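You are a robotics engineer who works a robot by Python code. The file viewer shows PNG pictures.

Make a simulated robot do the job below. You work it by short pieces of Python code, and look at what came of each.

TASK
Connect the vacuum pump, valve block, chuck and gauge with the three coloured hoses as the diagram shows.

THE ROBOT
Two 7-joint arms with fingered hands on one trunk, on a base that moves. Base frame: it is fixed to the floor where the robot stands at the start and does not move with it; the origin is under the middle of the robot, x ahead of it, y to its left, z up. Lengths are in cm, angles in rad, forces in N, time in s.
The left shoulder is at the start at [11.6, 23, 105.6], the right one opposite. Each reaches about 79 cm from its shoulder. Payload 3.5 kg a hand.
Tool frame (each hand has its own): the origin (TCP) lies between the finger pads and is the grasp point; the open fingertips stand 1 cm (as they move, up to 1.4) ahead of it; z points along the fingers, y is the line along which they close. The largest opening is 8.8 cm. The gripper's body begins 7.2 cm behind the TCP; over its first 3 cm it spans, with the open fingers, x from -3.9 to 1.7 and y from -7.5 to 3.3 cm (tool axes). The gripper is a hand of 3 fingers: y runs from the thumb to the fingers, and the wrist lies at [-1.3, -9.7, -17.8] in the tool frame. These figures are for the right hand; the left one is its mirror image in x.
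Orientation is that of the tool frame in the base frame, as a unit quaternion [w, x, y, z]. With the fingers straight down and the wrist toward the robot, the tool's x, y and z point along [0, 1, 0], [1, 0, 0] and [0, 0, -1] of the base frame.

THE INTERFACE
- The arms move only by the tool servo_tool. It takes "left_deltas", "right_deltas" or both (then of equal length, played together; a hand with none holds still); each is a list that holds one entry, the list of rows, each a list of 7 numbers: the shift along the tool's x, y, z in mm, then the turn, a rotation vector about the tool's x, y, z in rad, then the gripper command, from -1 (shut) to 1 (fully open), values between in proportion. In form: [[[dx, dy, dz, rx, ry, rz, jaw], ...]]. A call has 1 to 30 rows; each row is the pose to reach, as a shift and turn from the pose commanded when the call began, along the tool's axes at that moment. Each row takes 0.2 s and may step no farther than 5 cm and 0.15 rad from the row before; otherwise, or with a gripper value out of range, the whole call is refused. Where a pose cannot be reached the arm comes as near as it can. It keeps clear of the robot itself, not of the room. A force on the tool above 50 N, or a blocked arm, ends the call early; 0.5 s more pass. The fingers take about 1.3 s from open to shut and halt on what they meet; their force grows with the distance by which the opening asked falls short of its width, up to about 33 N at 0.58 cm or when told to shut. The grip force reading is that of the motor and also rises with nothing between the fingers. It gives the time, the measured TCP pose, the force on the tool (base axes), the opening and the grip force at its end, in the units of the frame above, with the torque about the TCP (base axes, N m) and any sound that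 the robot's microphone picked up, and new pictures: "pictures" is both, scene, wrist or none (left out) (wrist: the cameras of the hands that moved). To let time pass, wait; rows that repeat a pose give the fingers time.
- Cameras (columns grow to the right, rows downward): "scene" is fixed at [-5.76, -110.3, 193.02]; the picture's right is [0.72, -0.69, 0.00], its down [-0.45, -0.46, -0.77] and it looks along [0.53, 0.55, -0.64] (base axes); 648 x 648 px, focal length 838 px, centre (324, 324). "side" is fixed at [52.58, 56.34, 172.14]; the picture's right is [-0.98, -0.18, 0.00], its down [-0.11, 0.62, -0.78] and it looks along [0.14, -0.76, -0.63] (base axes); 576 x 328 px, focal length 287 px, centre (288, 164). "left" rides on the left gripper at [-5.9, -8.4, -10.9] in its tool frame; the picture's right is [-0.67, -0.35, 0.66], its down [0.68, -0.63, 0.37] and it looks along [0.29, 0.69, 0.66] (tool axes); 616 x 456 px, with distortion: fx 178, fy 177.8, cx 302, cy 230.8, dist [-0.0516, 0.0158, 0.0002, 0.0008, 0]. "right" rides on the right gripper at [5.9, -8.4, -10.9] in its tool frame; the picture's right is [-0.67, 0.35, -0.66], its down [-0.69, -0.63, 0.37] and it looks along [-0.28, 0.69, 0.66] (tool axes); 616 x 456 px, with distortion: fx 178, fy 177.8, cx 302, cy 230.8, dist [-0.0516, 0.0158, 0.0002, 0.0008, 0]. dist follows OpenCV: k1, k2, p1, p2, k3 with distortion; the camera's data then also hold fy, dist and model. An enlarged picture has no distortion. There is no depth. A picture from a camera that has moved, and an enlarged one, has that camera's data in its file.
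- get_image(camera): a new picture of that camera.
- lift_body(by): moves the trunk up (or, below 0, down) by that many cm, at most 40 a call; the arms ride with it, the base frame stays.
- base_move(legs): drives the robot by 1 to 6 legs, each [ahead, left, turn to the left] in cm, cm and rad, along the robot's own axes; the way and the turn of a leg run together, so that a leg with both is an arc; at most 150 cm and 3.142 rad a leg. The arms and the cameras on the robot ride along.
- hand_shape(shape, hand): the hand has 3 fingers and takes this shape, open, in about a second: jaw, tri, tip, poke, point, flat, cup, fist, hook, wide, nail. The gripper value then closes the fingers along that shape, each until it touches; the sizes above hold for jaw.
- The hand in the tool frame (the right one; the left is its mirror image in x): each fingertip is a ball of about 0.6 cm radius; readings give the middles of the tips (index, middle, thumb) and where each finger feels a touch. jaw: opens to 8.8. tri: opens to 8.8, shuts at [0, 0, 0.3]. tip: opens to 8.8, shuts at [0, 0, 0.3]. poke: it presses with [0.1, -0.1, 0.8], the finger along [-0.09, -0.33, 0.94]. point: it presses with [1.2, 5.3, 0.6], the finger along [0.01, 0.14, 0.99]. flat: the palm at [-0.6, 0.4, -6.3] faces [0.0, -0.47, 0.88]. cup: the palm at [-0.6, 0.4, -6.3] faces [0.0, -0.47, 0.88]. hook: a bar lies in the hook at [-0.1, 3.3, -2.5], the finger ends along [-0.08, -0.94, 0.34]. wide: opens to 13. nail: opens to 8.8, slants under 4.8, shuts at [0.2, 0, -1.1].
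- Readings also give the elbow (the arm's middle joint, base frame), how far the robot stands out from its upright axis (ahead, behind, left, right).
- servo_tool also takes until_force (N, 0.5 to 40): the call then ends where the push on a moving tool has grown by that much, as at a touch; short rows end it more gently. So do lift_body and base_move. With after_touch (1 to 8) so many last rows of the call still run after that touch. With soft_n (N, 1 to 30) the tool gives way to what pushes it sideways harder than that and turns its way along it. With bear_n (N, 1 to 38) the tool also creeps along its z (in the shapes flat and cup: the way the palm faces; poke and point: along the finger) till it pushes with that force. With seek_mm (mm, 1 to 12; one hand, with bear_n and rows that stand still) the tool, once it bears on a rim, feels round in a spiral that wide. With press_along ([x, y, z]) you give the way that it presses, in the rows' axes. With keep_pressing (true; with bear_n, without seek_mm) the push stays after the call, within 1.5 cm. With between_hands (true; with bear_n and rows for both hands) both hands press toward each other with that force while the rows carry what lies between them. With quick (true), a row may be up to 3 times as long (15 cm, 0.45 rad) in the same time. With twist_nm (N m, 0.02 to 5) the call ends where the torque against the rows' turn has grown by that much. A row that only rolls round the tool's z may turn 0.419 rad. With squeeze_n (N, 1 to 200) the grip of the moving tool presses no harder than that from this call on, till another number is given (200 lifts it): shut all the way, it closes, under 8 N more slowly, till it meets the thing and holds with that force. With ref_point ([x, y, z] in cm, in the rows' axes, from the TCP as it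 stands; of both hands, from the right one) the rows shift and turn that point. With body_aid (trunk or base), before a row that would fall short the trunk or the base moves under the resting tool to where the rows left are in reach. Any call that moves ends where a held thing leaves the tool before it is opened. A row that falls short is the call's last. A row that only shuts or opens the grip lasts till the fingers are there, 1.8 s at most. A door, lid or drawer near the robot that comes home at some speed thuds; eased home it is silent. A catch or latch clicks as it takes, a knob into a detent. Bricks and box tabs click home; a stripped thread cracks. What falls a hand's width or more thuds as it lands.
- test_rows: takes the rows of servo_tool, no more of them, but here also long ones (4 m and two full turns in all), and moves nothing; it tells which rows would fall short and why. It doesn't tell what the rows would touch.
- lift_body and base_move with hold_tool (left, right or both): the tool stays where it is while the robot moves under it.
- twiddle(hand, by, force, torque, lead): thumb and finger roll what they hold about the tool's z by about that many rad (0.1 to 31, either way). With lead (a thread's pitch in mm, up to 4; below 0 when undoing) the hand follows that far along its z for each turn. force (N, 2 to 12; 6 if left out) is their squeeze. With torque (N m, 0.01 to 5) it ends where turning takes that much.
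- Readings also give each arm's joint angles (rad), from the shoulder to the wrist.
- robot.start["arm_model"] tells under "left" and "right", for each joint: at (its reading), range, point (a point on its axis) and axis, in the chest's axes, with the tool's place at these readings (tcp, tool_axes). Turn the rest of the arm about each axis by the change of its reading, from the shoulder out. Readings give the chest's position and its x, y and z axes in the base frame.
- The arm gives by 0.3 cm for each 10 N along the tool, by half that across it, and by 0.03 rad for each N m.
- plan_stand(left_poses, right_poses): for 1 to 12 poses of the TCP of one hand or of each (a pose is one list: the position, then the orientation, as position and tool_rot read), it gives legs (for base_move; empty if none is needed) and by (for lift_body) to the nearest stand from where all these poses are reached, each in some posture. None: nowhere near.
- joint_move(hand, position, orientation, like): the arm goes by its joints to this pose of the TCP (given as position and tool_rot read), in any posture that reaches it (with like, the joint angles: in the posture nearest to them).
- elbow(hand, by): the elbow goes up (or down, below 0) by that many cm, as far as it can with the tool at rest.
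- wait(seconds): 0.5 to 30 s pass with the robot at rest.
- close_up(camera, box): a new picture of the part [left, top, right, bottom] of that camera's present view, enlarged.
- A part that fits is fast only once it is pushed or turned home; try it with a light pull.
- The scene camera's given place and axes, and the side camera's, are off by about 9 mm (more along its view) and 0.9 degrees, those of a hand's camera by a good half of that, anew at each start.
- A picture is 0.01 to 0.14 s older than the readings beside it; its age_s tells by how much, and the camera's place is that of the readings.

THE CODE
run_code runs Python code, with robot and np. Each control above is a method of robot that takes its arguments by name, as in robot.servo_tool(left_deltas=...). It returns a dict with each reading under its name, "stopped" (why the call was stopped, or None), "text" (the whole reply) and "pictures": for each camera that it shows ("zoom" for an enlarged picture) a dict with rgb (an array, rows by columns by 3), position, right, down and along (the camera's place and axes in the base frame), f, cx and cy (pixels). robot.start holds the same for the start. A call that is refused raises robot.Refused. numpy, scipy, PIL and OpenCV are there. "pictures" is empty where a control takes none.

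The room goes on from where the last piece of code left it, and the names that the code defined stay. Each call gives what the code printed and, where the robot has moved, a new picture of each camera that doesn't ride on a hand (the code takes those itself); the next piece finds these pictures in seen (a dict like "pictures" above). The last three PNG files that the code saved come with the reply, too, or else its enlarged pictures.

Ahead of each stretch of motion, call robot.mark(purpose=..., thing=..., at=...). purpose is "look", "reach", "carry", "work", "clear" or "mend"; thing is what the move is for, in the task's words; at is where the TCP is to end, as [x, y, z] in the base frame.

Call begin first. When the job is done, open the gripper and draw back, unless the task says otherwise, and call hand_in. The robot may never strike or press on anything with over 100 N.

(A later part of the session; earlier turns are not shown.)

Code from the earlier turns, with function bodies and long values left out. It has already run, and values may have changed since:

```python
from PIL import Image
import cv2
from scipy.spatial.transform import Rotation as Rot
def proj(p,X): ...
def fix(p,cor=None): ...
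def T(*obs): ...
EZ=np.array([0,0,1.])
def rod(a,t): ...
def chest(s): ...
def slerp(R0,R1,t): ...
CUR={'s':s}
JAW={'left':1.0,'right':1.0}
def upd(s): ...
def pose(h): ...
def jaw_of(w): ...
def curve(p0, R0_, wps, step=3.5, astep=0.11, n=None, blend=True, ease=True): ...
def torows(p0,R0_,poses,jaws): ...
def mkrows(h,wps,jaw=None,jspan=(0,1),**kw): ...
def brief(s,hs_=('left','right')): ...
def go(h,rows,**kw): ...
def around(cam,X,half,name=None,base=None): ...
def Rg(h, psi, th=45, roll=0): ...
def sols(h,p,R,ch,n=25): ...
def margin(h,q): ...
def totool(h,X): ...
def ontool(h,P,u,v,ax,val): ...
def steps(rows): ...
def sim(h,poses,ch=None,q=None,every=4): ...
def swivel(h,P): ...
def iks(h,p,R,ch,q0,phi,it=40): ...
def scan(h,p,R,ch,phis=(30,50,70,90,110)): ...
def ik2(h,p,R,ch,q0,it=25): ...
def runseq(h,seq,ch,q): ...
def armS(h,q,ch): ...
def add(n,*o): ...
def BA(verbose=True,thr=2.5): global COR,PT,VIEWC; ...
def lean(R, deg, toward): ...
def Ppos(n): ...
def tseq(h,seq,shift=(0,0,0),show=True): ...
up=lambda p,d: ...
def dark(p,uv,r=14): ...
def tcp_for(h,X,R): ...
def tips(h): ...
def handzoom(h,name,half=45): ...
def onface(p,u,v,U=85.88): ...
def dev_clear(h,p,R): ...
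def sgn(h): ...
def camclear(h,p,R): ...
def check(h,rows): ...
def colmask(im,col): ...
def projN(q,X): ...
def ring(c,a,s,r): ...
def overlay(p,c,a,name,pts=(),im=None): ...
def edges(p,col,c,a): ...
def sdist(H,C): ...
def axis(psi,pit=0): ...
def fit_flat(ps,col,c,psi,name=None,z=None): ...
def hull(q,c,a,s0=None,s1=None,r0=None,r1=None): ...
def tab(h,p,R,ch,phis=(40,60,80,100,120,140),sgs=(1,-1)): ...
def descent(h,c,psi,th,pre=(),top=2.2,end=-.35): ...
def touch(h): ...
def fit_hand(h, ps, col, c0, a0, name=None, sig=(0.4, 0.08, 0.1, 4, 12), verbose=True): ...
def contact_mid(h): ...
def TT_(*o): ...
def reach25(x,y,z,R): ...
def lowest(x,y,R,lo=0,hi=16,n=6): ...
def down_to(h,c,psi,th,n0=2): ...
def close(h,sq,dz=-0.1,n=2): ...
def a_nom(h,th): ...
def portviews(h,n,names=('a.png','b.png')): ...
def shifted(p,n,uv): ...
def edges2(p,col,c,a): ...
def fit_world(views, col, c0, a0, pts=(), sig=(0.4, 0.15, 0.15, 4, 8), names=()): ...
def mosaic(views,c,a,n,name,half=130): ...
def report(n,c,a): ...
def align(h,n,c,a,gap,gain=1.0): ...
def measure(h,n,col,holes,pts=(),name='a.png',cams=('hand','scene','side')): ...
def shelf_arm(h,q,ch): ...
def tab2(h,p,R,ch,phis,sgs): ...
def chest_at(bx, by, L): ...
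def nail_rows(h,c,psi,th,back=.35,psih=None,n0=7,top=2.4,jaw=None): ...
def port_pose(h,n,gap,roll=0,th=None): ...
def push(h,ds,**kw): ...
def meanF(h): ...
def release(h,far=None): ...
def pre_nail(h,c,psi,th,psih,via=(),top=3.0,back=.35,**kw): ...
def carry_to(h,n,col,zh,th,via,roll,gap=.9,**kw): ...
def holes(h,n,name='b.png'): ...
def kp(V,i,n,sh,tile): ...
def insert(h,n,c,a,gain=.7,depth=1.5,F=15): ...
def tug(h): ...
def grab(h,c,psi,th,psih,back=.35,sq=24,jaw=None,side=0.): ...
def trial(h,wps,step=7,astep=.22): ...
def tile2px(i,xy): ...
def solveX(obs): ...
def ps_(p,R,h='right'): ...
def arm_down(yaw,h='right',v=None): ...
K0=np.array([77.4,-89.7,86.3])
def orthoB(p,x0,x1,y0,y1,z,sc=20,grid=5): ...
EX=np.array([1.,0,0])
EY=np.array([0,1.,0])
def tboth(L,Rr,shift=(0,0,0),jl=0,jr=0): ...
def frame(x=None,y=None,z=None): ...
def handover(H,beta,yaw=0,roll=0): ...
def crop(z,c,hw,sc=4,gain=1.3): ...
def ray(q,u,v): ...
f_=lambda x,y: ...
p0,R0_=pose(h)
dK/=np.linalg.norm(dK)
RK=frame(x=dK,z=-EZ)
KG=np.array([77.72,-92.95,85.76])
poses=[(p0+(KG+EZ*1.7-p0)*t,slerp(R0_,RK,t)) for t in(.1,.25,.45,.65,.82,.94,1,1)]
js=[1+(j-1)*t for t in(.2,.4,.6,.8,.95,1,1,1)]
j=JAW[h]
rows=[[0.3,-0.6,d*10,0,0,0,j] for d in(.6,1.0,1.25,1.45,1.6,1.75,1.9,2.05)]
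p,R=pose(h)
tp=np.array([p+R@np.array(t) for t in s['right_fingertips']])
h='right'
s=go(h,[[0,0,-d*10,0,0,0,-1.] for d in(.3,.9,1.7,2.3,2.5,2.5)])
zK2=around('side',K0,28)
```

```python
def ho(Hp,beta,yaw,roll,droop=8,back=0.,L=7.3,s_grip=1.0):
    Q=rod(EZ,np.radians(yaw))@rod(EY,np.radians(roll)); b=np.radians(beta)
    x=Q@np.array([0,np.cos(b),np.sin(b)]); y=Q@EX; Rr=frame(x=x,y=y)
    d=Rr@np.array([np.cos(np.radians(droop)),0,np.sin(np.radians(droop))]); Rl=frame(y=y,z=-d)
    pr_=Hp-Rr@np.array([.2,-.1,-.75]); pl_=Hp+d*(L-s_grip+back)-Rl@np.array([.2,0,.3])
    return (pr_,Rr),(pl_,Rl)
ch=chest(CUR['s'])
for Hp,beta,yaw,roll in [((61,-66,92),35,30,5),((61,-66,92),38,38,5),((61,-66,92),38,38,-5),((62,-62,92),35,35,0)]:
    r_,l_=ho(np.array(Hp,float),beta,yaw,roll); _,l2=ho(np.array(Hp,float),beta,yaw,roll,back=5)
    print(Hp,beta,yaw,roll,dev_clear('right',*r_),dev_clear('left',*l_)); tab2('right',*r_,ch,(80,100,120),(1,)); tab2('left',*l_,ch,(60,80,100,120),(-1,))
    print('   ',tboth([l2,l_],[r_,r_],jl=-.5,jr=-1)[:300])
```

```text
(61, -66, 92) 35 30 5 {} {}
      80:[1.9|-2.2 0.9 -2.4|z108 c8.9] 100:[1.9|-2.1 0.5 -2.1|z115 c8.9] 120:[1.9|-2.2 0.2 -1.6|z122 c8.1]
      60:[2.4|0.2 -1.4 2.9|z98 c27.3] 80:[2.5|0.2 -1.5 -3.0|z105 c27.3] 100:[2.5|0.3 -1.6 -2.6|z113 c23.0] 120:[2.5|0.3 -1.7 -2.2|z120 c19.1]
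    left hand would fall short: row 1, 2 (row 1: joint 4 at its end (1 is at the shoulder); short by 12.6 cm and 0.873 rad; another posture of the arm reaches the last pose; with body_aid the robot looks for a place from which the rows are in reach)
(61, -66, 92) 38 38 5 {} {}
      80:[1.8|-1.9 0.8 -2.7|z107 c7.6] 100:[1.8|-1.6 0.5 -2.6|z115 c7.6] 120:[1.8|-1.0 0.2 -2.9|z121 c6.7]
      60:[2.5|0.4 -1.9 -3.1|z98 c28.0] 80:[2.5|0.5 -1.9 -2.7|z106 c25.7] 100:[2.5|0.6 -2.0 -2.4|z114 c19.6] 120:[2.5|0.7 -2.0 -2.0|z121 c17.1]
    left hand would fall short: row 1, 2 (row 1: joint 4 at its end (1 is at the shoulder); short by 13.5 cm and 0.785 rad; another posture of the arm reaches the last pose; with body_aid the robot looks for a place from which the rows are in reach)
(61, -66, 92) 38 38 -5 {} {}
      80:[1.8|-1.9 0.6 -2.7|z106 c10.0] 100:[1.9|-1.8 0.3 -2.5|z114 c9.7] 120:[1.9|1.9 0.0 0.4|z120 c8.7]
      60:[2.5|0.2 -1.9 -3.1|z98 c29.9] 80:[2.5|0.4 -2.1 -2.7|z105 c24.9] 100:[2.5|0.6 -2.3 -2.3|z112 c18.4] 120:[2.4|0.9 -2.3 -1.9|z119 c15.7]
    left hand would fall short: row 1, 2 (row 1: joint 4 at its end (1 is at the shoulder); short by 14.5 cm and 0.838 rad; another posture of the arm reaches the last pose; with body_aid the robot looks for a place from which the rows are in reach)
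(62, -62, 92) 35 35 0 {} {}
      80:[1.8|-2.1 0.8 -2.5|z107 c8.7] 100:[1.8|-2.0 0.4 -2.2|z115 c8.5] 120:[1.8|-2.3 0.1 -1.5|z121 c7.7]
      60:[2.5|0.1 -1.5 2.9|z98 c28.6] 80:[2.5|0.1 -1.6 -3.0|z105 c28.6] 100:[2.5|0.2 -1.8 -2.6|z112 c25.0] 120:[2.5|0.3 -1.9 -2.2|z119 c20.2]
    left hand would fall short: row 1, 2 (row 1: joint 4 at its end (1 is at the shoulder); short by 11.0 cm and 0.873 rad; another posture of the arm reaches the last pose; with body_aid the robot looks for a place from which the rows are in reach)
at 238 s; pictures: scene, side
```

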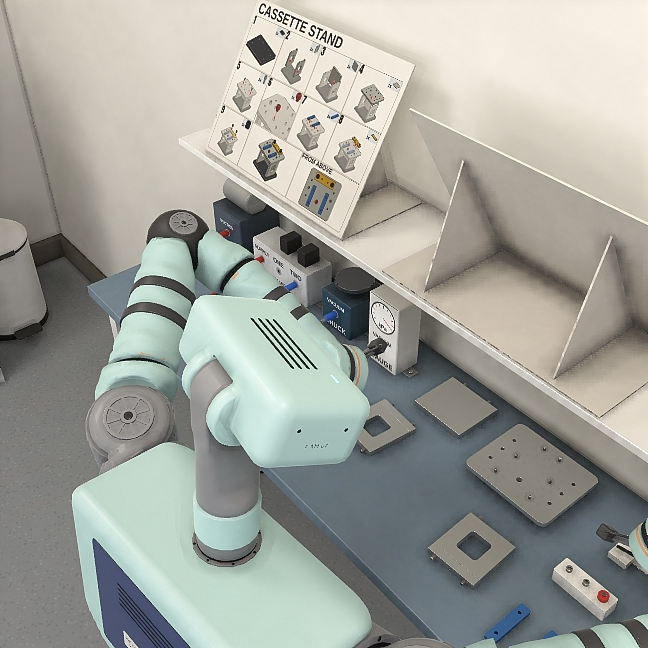

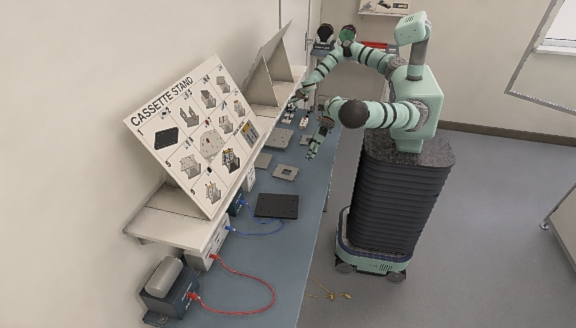

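```python
def rows2(wl,wr,jl=None,jr=None,jspan=(0,.7),**kw):
    out={}; pp={}
    N=max(len(curve(*pose(h_),w_,**kw)[0]) for h_,w_ in(('left',wl),('right',wr)))
    for h_,w_,j in(('left',wl,jl),('right',wr,jr)):
        out[h_+'_deltas'],pp[h_]=mkrows(h_,w_,jaw=j,jspan=jspan,n=N,**kw); out[h_+'_deltas']=[out[h_+'_deltas']]
    return out,pp
def check2(rr): return ' | '.join(l for l in robot.test_rows(**rr)['text'].split('\n') if 'fingertips' not in l)
def go2(rr,**kw):
    s=upd(robot.servo_tool(**rr,**kw))
    for h_ in('left','right'):
        if h_+'_deltas' in rr: JAW[h_]=rr[h_+'_deltas'][0][-1][6]
    brief(s,('left','right')); return s
pR,RR=pose('right'); pL,RL=pose('left')
for Hp,beta,yaw,roll in [((68,-72,93),33,33,5),((68,-75,93),30,35,5),((70,-72,92.5),30,35,0)]:
    r_,l_=ho(np.array(Hp,float),beta,yaw,roll); _,l2=ho(np.array(Hp,float),beta,yaw,roll,back=4)
    print(Hp,beta,yaw,roll,dev_clear('right',*r_),dev_clear('left',*l_)); tab2('right',*r_,ch,(80,100,120),(1,)); tab2('left',*l2,ch,(60,80,100,120),(-1,))
    rr,pp=rows2([(np.array([64,-54,99.]),slerp(RL,l2[1],.5)),l2],[(pR+np.array([-1,2,3.5]),slerp(RR,r_[1],.15)),r_],jl=jaw_of(2.6),step=2.5)
    print(len(rr['left_deltas'][0]),check2(rr)[:300])
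    print('  final',tboth([q_ for q_ in pp['left'][3::4]]+[l2,l_],[q_ for q_ in pp['right'][3::4]]+[r_,r_],jl=-.5,jr=-1)[:300])
```

```text
(68, -72, 93) 33 33 5 {'shelf': (3.3, 12)} {}
      80:[1.6|-1.8 0.9 -2.9|z109 c3.0] 100:[1.6|-1.5 0.6 -2.9|z115 c2.9] 120:[1.6|-0.9 0.4 3.1|z122 c2.2]
      60:[2.3|0.3 -1.5 3.0|z99 c22.5] 80:[2.3|0.4 -1.6 -2.9|z106 c22.5] 100:[2.3|0.4 -1.6 -2.6|z114 c20.2] 120:[2.3|0.5 -1.7 -2.2|z122 c18.3]
14 every row is in reach
  final every row is in reach
(68, -75, 93) 30 35 5 {'shelf': (2.7, 12)} {}
      80:[1.6|-1.8 1.0 -3.1|z109 c2.5] 100:[1.6|-1.5 0.7 -3.0|z116 c2.4] 120:[1.6|-0.9 0.4 3.0|z122 c1.8]
      60:[2.3|0.2 -1.6 -3.1|z98 c23.6] 80:[2.3|0.4 -1.7 -2.8|z106 c23.1] 100:[2.3|0.5 -1.8 -2.4|z114 c17.9] 120:[2.3|0.6 -1.8 -2.1|z121 c16.4]
14 every row is in reach
  final every row is in reach
(70, -72, 92.5) 30 35 0 {'shelf': (3.7, 12)} {}
      80:[1.6|-1.8 0.9 -3.0|z109 c3.5] 100:[1.6|-1.4 0.6 -3.0|z115 c3.1] 120:[1.6|-0.8 0.3 2.9|z121 c2.1]
      60:[2.2|0.1 -1.5 3.0|z98 c23.2] 80:[2.3|0.2 -1.6 -2.9|z105 c23.2] 100:[2.3|0.3 -1.7 -2.5|z113 c19.6] 120:[2.2|0.4 -1.8 -2.2|z120 c17.1]
14 every row is in reach
  final every row is in reach
at 238 s; pictures: scene, side
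```

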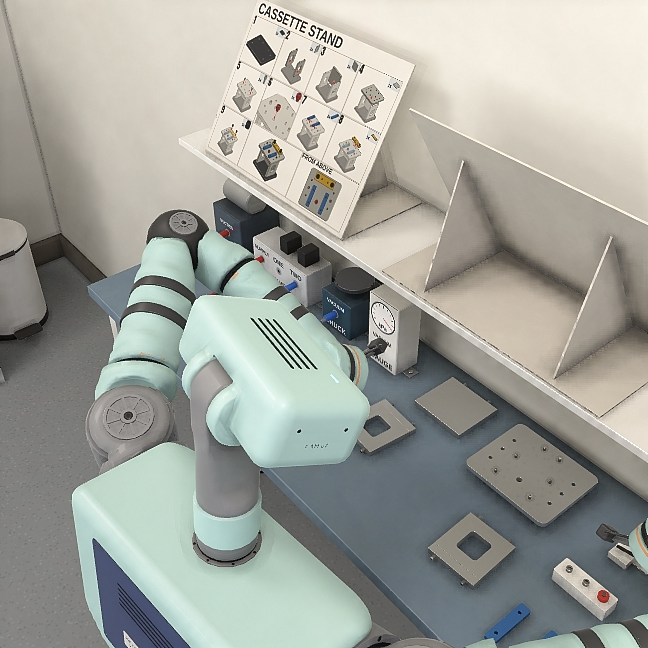

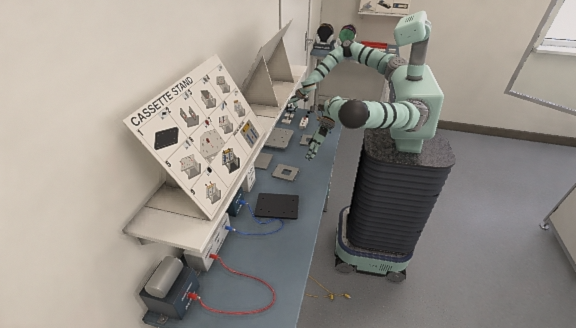

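```python
HP=np.array([67.5,-72.5,92.5])
r_,l_=ho(HP,32,29,3); _,l2=ho(HP,32,29,3,back=4)
rr,pp=rows2([(np.array([64,-54,99.]),slerp(RL,l2[1],.5)),l2],[(pR+np.array([-1,2,3.0]),slerp(RR,r_[1],.15)),r_],jl=jaw_of(2.6),step=1.8,astep=.08)
t=check2(rr); print(len(rr['left_deltas'][0]),t)
cl=[dev_clear('right',*q_).get('shelf',(9,))[0] for q_ in pp['right']]; print(cl,[dev_clear('left',*q_) for q_ in pp['left'][::3]])
if 'every row' in t and min(cl)>1.5:
    robot.mark(purpose='mend',thing='hex key (pass its long end to the left hand)',at=[float(x) for x in r_[0]])
    s=go2(rr)
    pR,RR=pose('right'); Kend=pR+RR@np.array([5,0,0])
    zr=around('right',Kend,70,'a.png'); zl=around('left',Kend,60,'b.png')
```

```text
19 every row is in reach
[3.9, 3.0, 2.1, 1.6, 1.3, 1.4, 1.6, 1.8, 2.0, 2.2, 2.4, 2.7, 3.0, 3.3, 3.6, 3.9, 9, 9, 9] [{}, {}, {}, {}, {}, {}, {}]
at 238 s; pictures: scene, side
```

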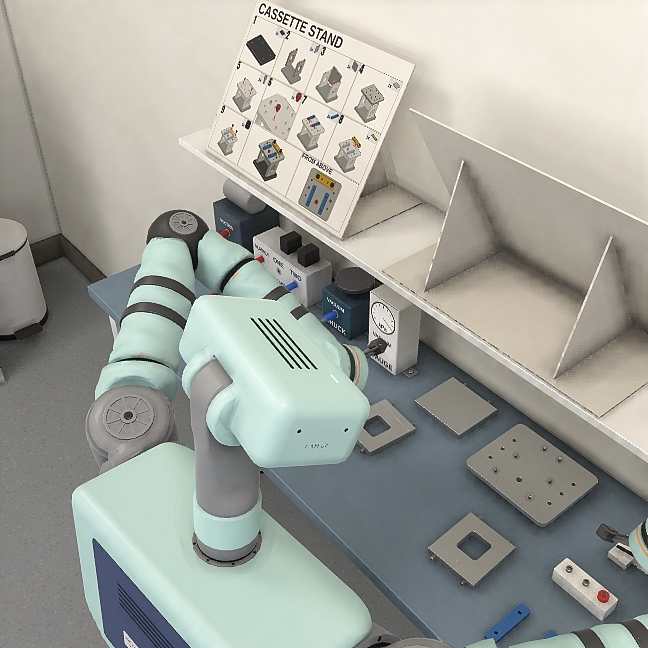

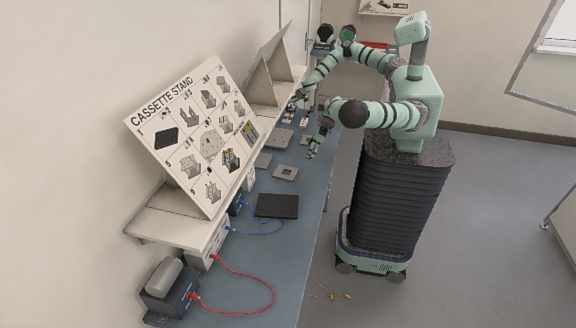

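```python
rr,pp=rows2([(np.array([64,-54,99.]),slerp(RL,l2[1],.5)),l2],[(pR+np.array([-1.2,3,2.2]),slerp(RR,r_[1],.2)),r_],jl=jaw_of(2.6),step=1.8,astep=.08)
t=check2(rr); print(len(rr['left_deltas'][0]),t)
cl=[dev_clear('right',*q_).get('shelf',(9,))[0] for q_ in pp['right']]; print(cl)
if 'every row' in t and min(cl)>1.8:
    robot.mark(purpose='mend',thing='hex key (pass its long end to the left hand)',at=[float(x) for x in r_[0]])
    s=go2(rr)
    pR,RR=pose('right'); Kend=pR+RR@np.array([5,0,0])
    zr=around('right',Kend,70,'a.png'); zl=around('left',Kend,60,'b.png')
```

```text
19 every row is in reach
[4.0, 3.4, 2.7, 2.3, 2.1, 2.1, 2.2, 2.3, 2.4, 2.6, 2.8, 3.0, 3.2, 3.5, 3.7, 9, 9, 9, 9]
t 241.9 stopped None
left [62.91, -63.94, 96.99] uvz [ 68.24 -58.21  96.99] F [0.4, -1.0, 0.0] T [0.0, 0.01, 0.0] open 2.59 grip 0.1 q [1.431, 0.906, -1.792, 2.33, 0.279, -1.567, -2.55] el [50.43, -28.13, 116.21]
right [67.51, -72.22, 91.86] uvz [ 73.55 -66.06  91.86] F [-0.1, -0.3, 0.4] T [-0.03, 0.0, -0.02] open 0.14 grip 5.3 q [1.545, 0.965, -1.712, 1.726, -1.471, 0.387, -2.641] el [49.32, -106.59, 120.21]
    right_touch: [[0.2, 0.09, -0.8], -, [0.17, -0.43, -0.72]]
    left joints allow a turn about the tool's z of: [1.92, -6.283]
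    right joints allow a turn about the tool's z of: [0.0, 0.0]
at 242 s; pictures: scene, side, a.png, b.png
```

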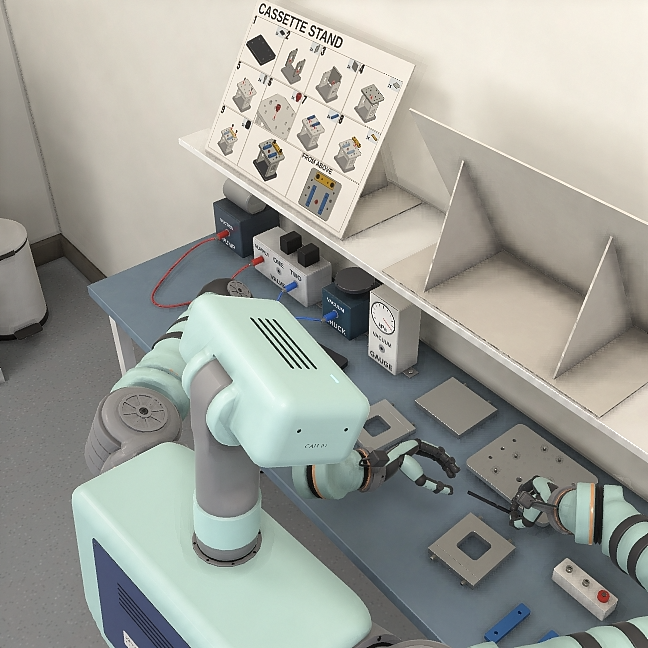

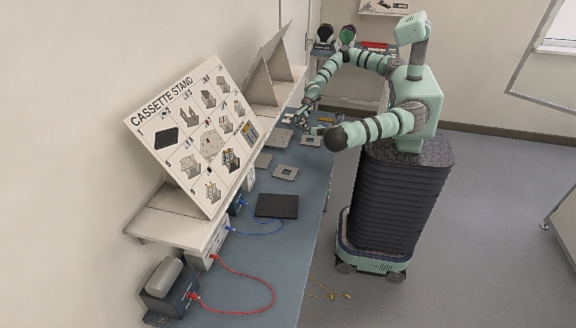

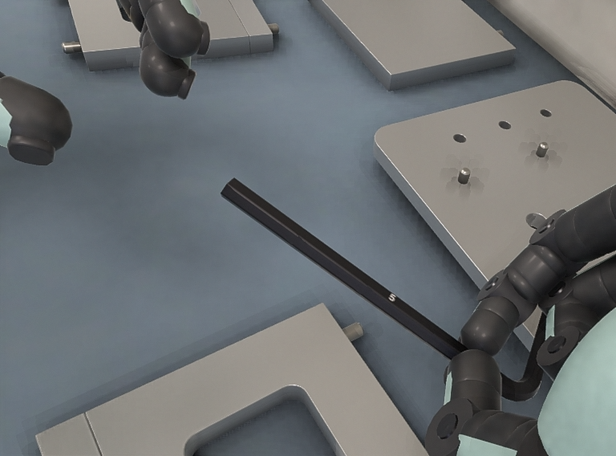

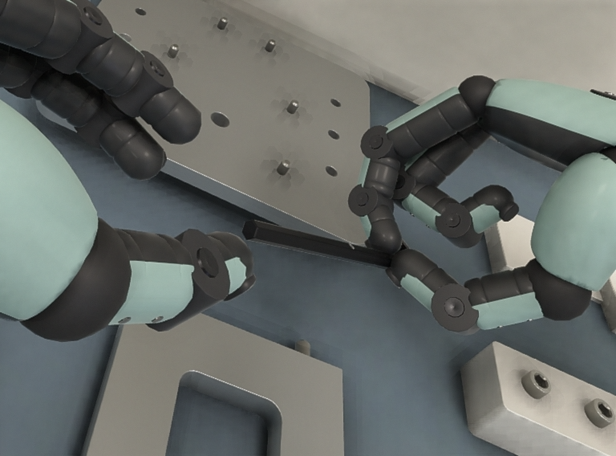

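```python
zs=around('scene',Kend,54); 
def draw(z,pts,name=None,sc=2,rad=None):
    im=cv2.resize(np.ascontiguousarray(z['rgb']),None,fx=sc,fy=sc,interpolation=cv2.INTER_CUBIC); im=np.clip(im*1.25,0,255).astype(np.uint8); q=fix(z)
    for X in pts:
        u=proj(q,X)*sc; r=(rad or .6)*q['f']/((X-q['position'])@q['along'])*sc; cv2.circle(im,(int(u[0]),int(u[1])),int(r),(0,255,0),1)
    if name: Image.fromarray(im).save(name)
    return im
def wtips(h):
    p,R=pose(h); return np.array([p+R@np.array(t) for t in CUR['s'][h+'_fingertips']])
TP=np.r_[wtips('left'),wtips('right')]
draw(zs,TP,'a.png',2); draw(zr,TP,'b.png',2); draw(zl,TP,'c.png',2)
print(T((zr,228,187),(zl,249,229)))
```

```text
(array([ 64.37, -66.46,  94.77]), array([0.01, 0.01]))
at 242 s; pictures: a.png, b.png, c.png
```

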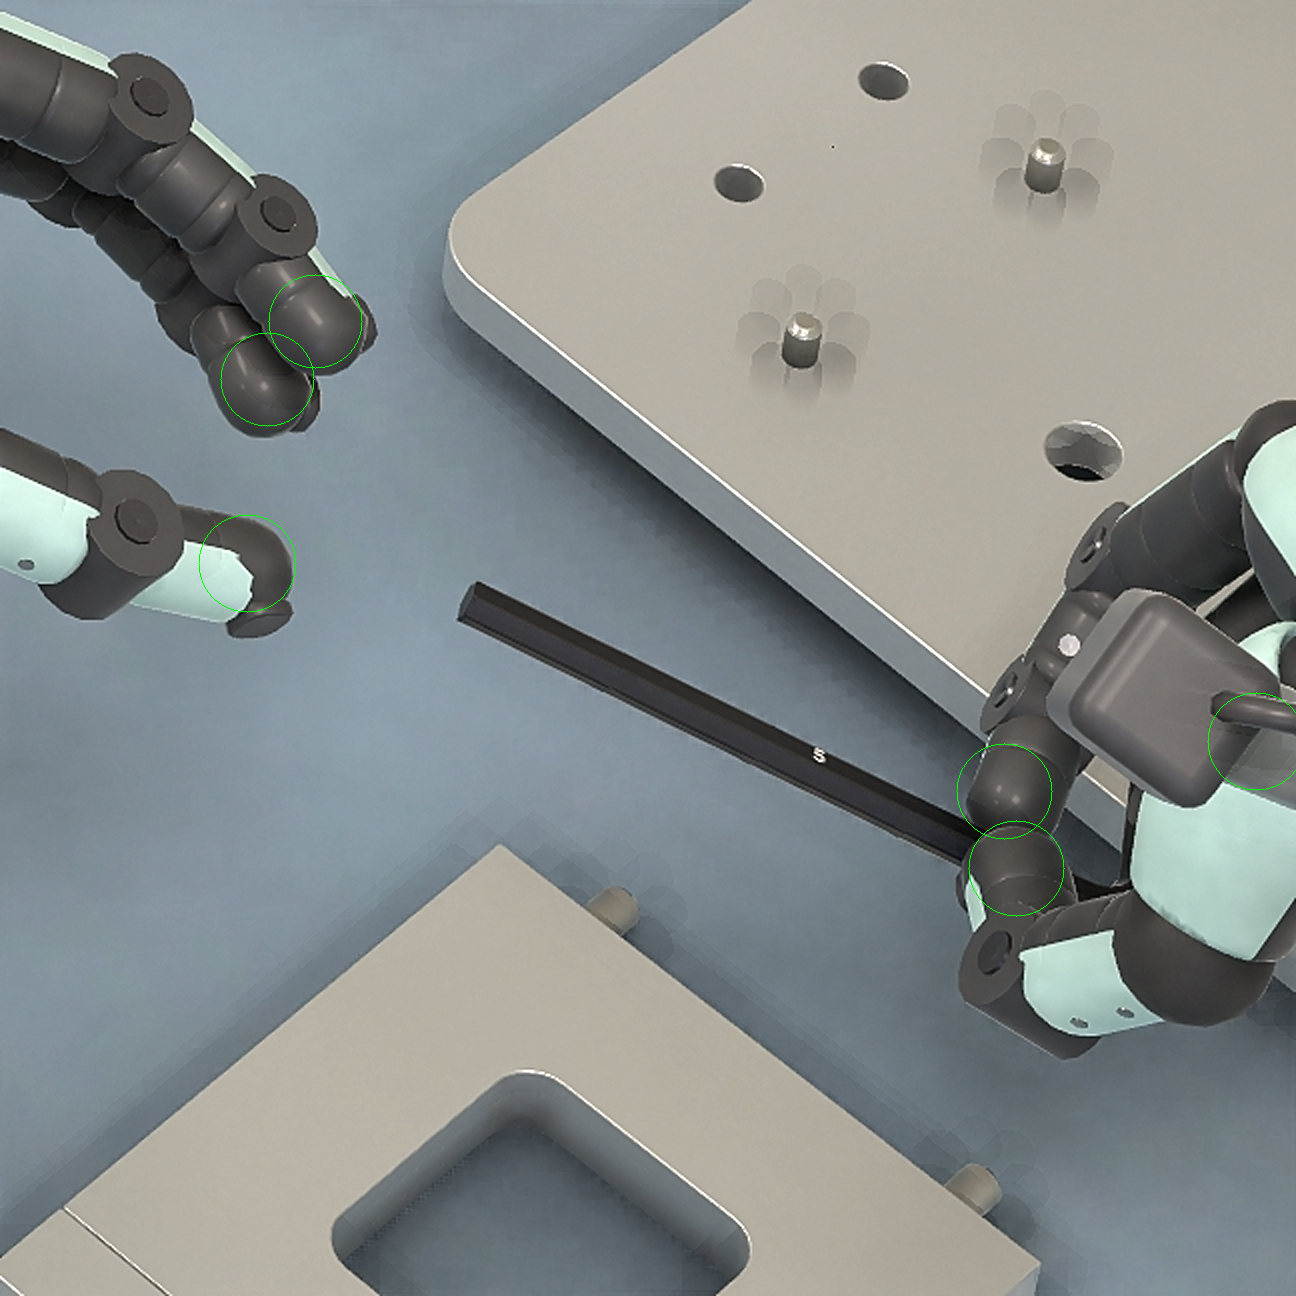

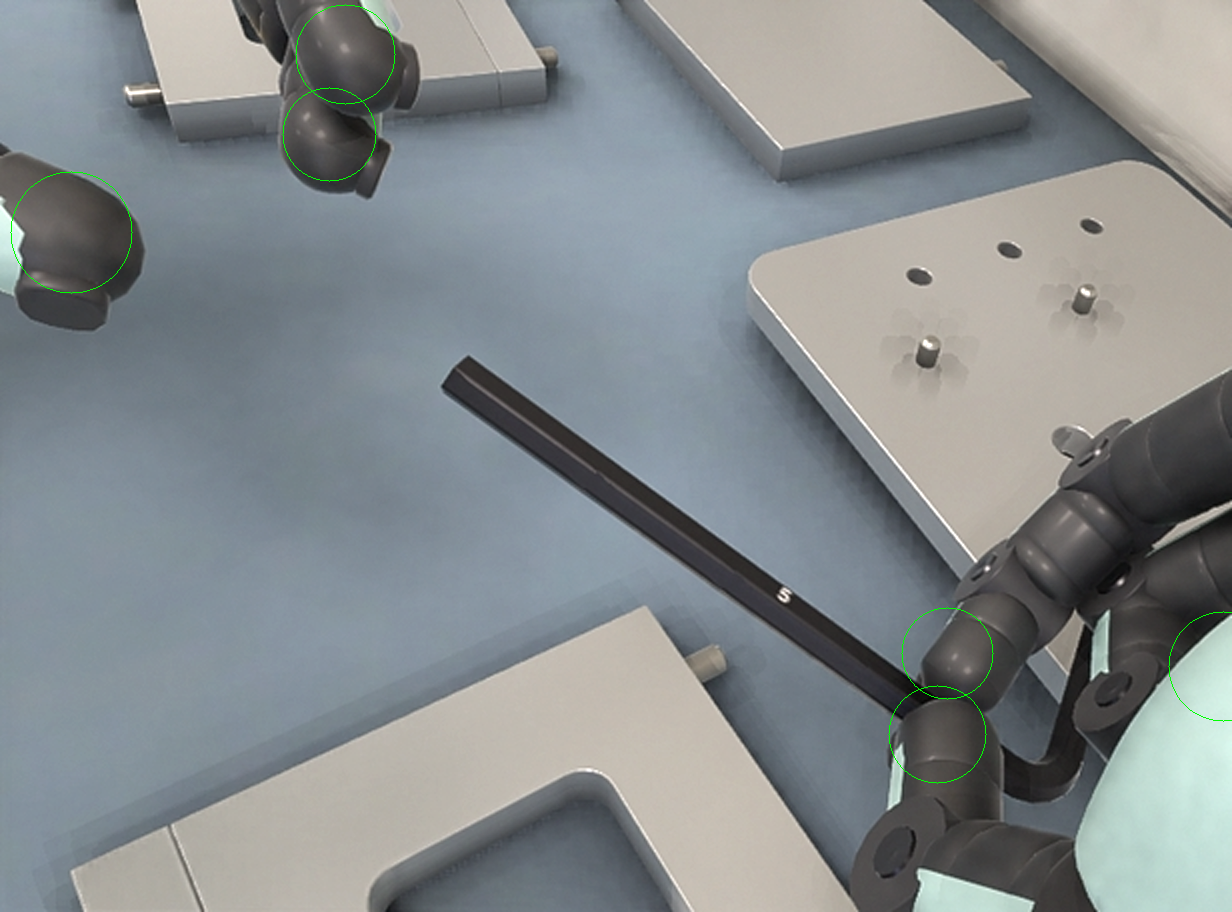

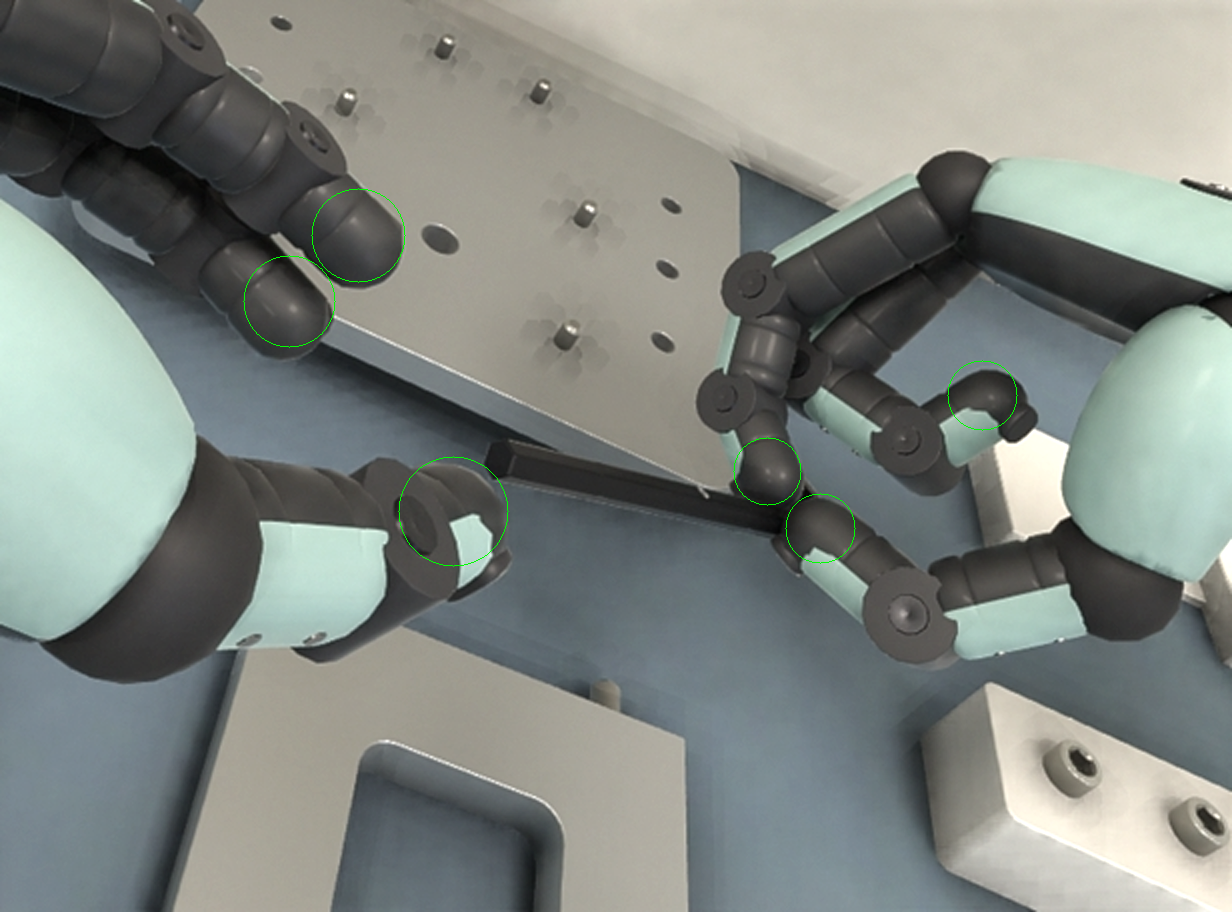

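```python
E3,res=T((zr,228,187),(zl,249,229),(zs,234,301)); print(E3,res)
pR,RR=pose('right'); pin=pR+RR@np.array([.2,-.16,-.72]); d=(E3-pin); print(np.linalg.norm(d),RR.T@d/np.linalg.norm(d)); d/=np.linalg.norm(d)
y=RR[:,1]-d*(RR[:,1]@d); y/=np.linalg.norm(y); RLg=frame(y=y,z=-d)
pLg=E3-d*1.0-RLg@np.array([.21,.15,.3])
pL,RL=pose('left'); print('turn',Rot.from_matrix(RL.T@RLg).as_rotvec(),'shift',RL.T@(pLg-pL))
rows,poses=mkrows('left',[(pLg+d*1.8,RLg),(pLg,RLg)],jaw=jaw_of(1.6),step=.8,astep=.05); t=check('left',rows); print(len(rows),t)
if 'every row' in t:
    robot.mark(purpose='mend',thing='hex key (take its long end)',at=[float(x) for x in pLg])
    s=go('left',rows,until_force=3)
    zr=around('right',E3,45); zl=around('left',E3,45); zs=around('scene',E3,54)
    TP=wtips('left'); Image.fromarray(np.hstack([draw(zr,TP,None,1),draw(zl,TP,None,1),draw(zs,TP,None,1)[96:552]])).save('a.png')
```

```text
[ 64.36 -66.45  94.77] [0.02 0.01 0.02]
7.126128921585395 [0.97 0.   0.24]
turn [ 0.   -0.1  -0.01] shift [0.58 0.03 4.22]
8 every row is in reach
t 244.3 stopped None
left [64.66, -67.29, 94.92] uvz [ 70.28 -61.4   94.92] F [-0.4, -0.4, -0.1] T [-0.01, -0.01, -0.01] open 1.69 grip 0.0 q [1.354, 0.764, -1.773, 2.162, 0.164, -1.56, -2.475] el [51.02, -30.98, 112.47]
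    right_touch: [[0.25, 0.09, -0.76], -, [0.18, -0.36, -0.7]]
    left joints allow a turn about the tool's z of: [2.094, -6.283]
at 244 s; pictures: scene, side, a.png
```

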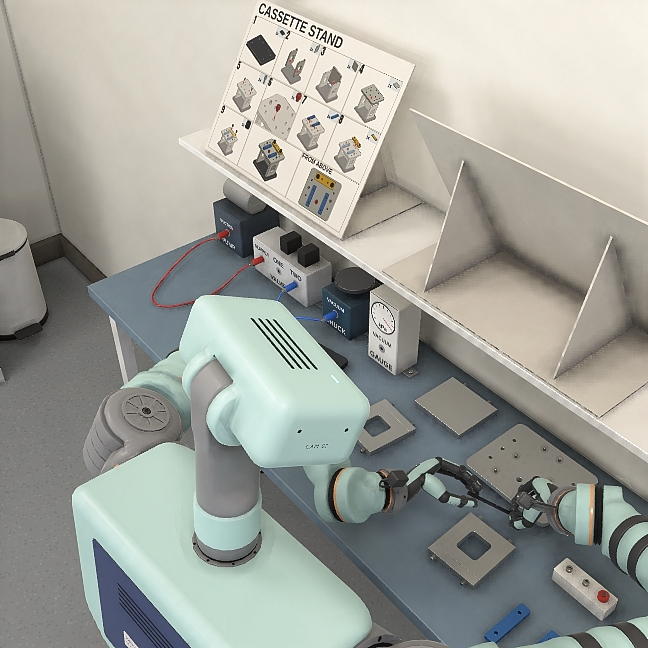

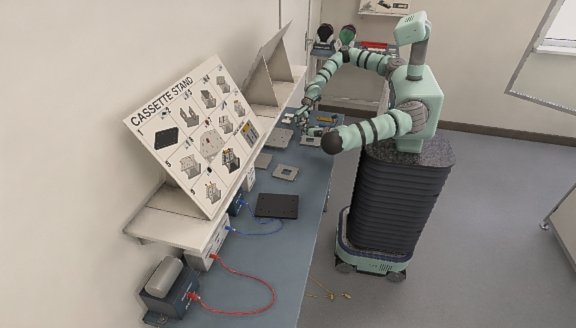

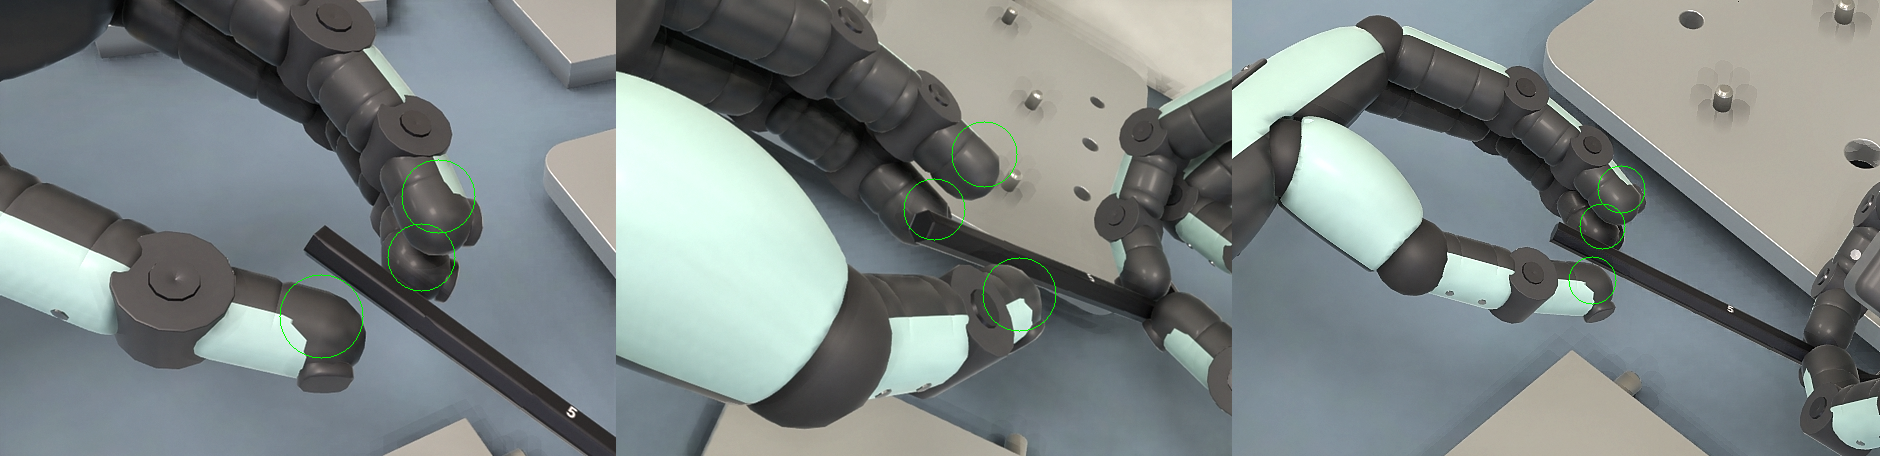

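```python
pL,RL=pose('left')
loc=lambda X:(RL.T@(X-pL)).round(2)
print('end',loc(T((zr,316,239),(zs,322,329),(zl,308,226))[0]))
print('five',loc(T((zr,572,412),(zs,498,406),(zl,474,277))[0]))
print('index',loc(T((zr,440,220),(zs,385,296),(zl,354,171))[0]))
print('thumb',loc(T((zr,325,327),(zs,360,382))[0]))
print(CUR['s']['left_fingertips'])
```

```text
end [ 0.49  0.12 -0.81]
five [0.4  0.23 3.98]
index [-0.09  1.47  0.43]
thumb [ 0.2  -1.31  0.33]
[[-0.59, 1.38, 0.3], [0.94, 1.43, 0.47], [-0.06, -1.37, 0.24]]
at 244 s; pictures: none, as the robot has not moved
```

```python
s=go('left',[[0,0,0,0,0,0,jaw_of(1.0)],[0,0,0,0,0,0,jaw_of(.5)],[0,0,0,0,0,0,jaw_of(.1)],[0,0,0,0,0,0,-1.],[0,0,0,0,0,0,-1.]],squeeze_n=10); print(s['left_fingertips'],s.get('left_touch'),s.get('right_touch'))
zr=around('right',E3,45); zl=around('left',E3,45); zs=around('scene',E3,54)
Image.fromarray(np.hstack([draw(zr,[],None,1),draw(zl,[],None,1),draw(zs,[],None,1)[96:552]])).save('a.png')
```

```text
t 246.8 stopped None
left [64.65, -67.28, 94.91] uvz [ 70.27 -61.39  94.91] F [-0.1, -0.3, -0.2] T [0.02, -0.02, 0.02] open 0.0 grip 6.6 q [1.354, 0.764, -1.773, 2.162, 0.164, -1.56, -2.475] el [51.02, -30.98, 112.47]
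    left_mean force: [-0.31, 0.05, 0.03]
    left_touch: [[0.0, 0.44, -0.76], [0.52, 0.51, 0.11], -]
    right_mean force: [0.08, 0.12, -0.3]
    right_touch: [[0.51, 0.08, -0.63], -, [0.05, -0.43, -0.8]]
    left joints allow a turn about the tool's z of: [2.094, -6.283]
[[-0.47, -0.04, 0.3], [0.96, 0.29, 0.19], [0.03, -0.29, 0.08]] [[0.0, 0.44, -0.76], [0.52, 0.51, 0.11], None] [[0.51, 0.08, -0.63], None, [0.05, -0.43, -0.8]]
at 247 s; pictures: scene, side, a.png
```

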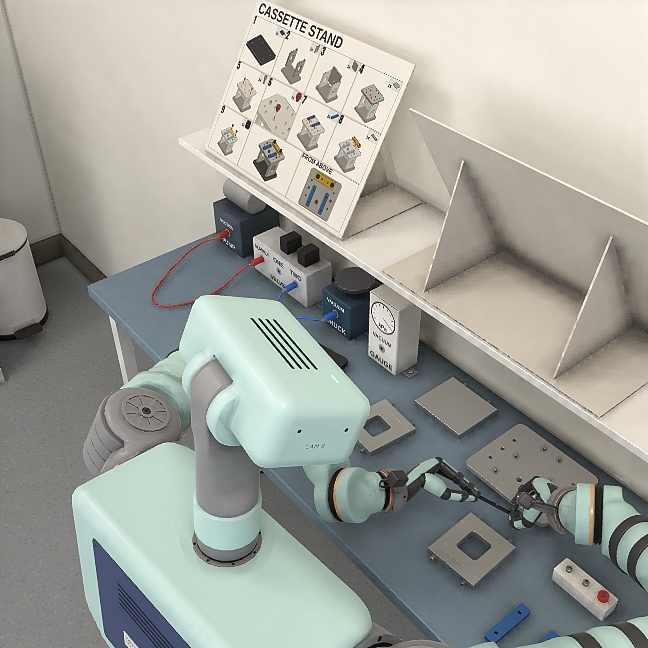

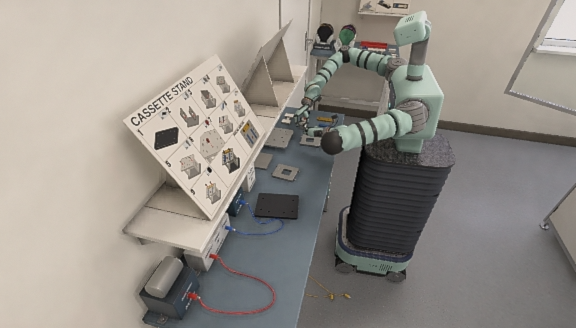

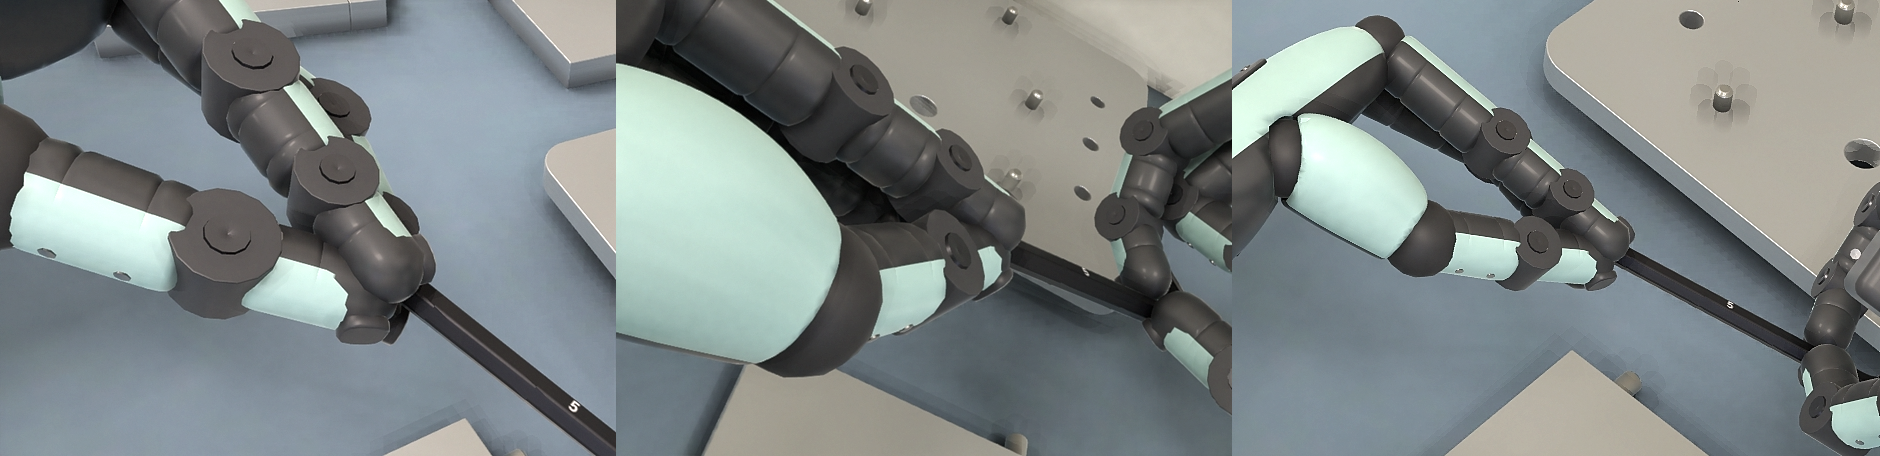

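```python
robot.mark(purpose='mend',thing='hex key (take its long end anew)',at=[float(x) for x in pose('left')[0]])
s=go('left',[[0,0,0,0,0,0,jaw_of(x)] for x in(.4,.8,1.3,2.0)])
s=upd(robot.hand_shape(shape='tri',hand='left')); JAW['left']=1.0; print(s['left_fingertips'])
s=go('left',[[0,0,0,0,0,0,jaw_of(1.3)]]*2); print(s['left_fingertips'],s.get('right_touch'))
zr=around('right',E3,45); zl=around('left',E3,45); zs=around('scene',E3,54)
Image.fromarray(np.hstack([draw(zr,[],None,1),draw(zl,[],None,1),draw(zs,[],None,1)[96:552]])).save('a.png')
```

```text
t 248.9 stopped None
left [64.66, -67.28, 94.92] uvz [ 70.28 -61.39  94.92] F [-0.6, -0.4, 0.0] T [-0.01, 0.0, 0.03] open 2.19 grip 0.1 q [1.354, 0.764, -1.773, 2.162, 0.164, -1.56, -2.475] el [51.02, -30.98, 112.47]
    left_mean force: [-0.32, 0.03, -0.25]
    right_mean force: [0.44, 0.11, -0.03]
    right_touch: [[0.3, 0.11, -0.64], -, [0.34, -0.39, -0.68]]
    left joints allow a turn about the tool's z of: [2.094, -6.283]
[[-0.63, 4.75, 0.29], [0.65, 4.95, 0.27], [0.05, -4.93, 0.2]]
t 252.3 stopped None
left [64.66, -67.28, 94.92] uvz [ 70.28 -61.39  94.92] F [-0.2, 0.6, -0.1] T [-0.02, -0.03, -0.01] open 1.15 grip 0.1 q [1.354, 0.764, -1.773, 2.162, 0.164, -1.56, -2.475] el [51.02, -30.98, 112.47]
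    left_mean force: [-0.19, 0.03, -0.12]
    right_mean force: [0.01, 0.04, -0.31]
    right_touch: [[0.0, 0.06, -0.73], -, [0.19, -0.37, -0.77]]
    left joints allow a turn about the tool's z of: [2.094, -6.283]
[[-0.73, 1.14, 0.27], [0.67, 1.03, 0.23], [-0.01, -1.19, 0.36]] [[0.0, 0.06, -0.73], None, [0.19, -0.37, -0.77]]
at 252 s; pictures: scene, side, a.png
```

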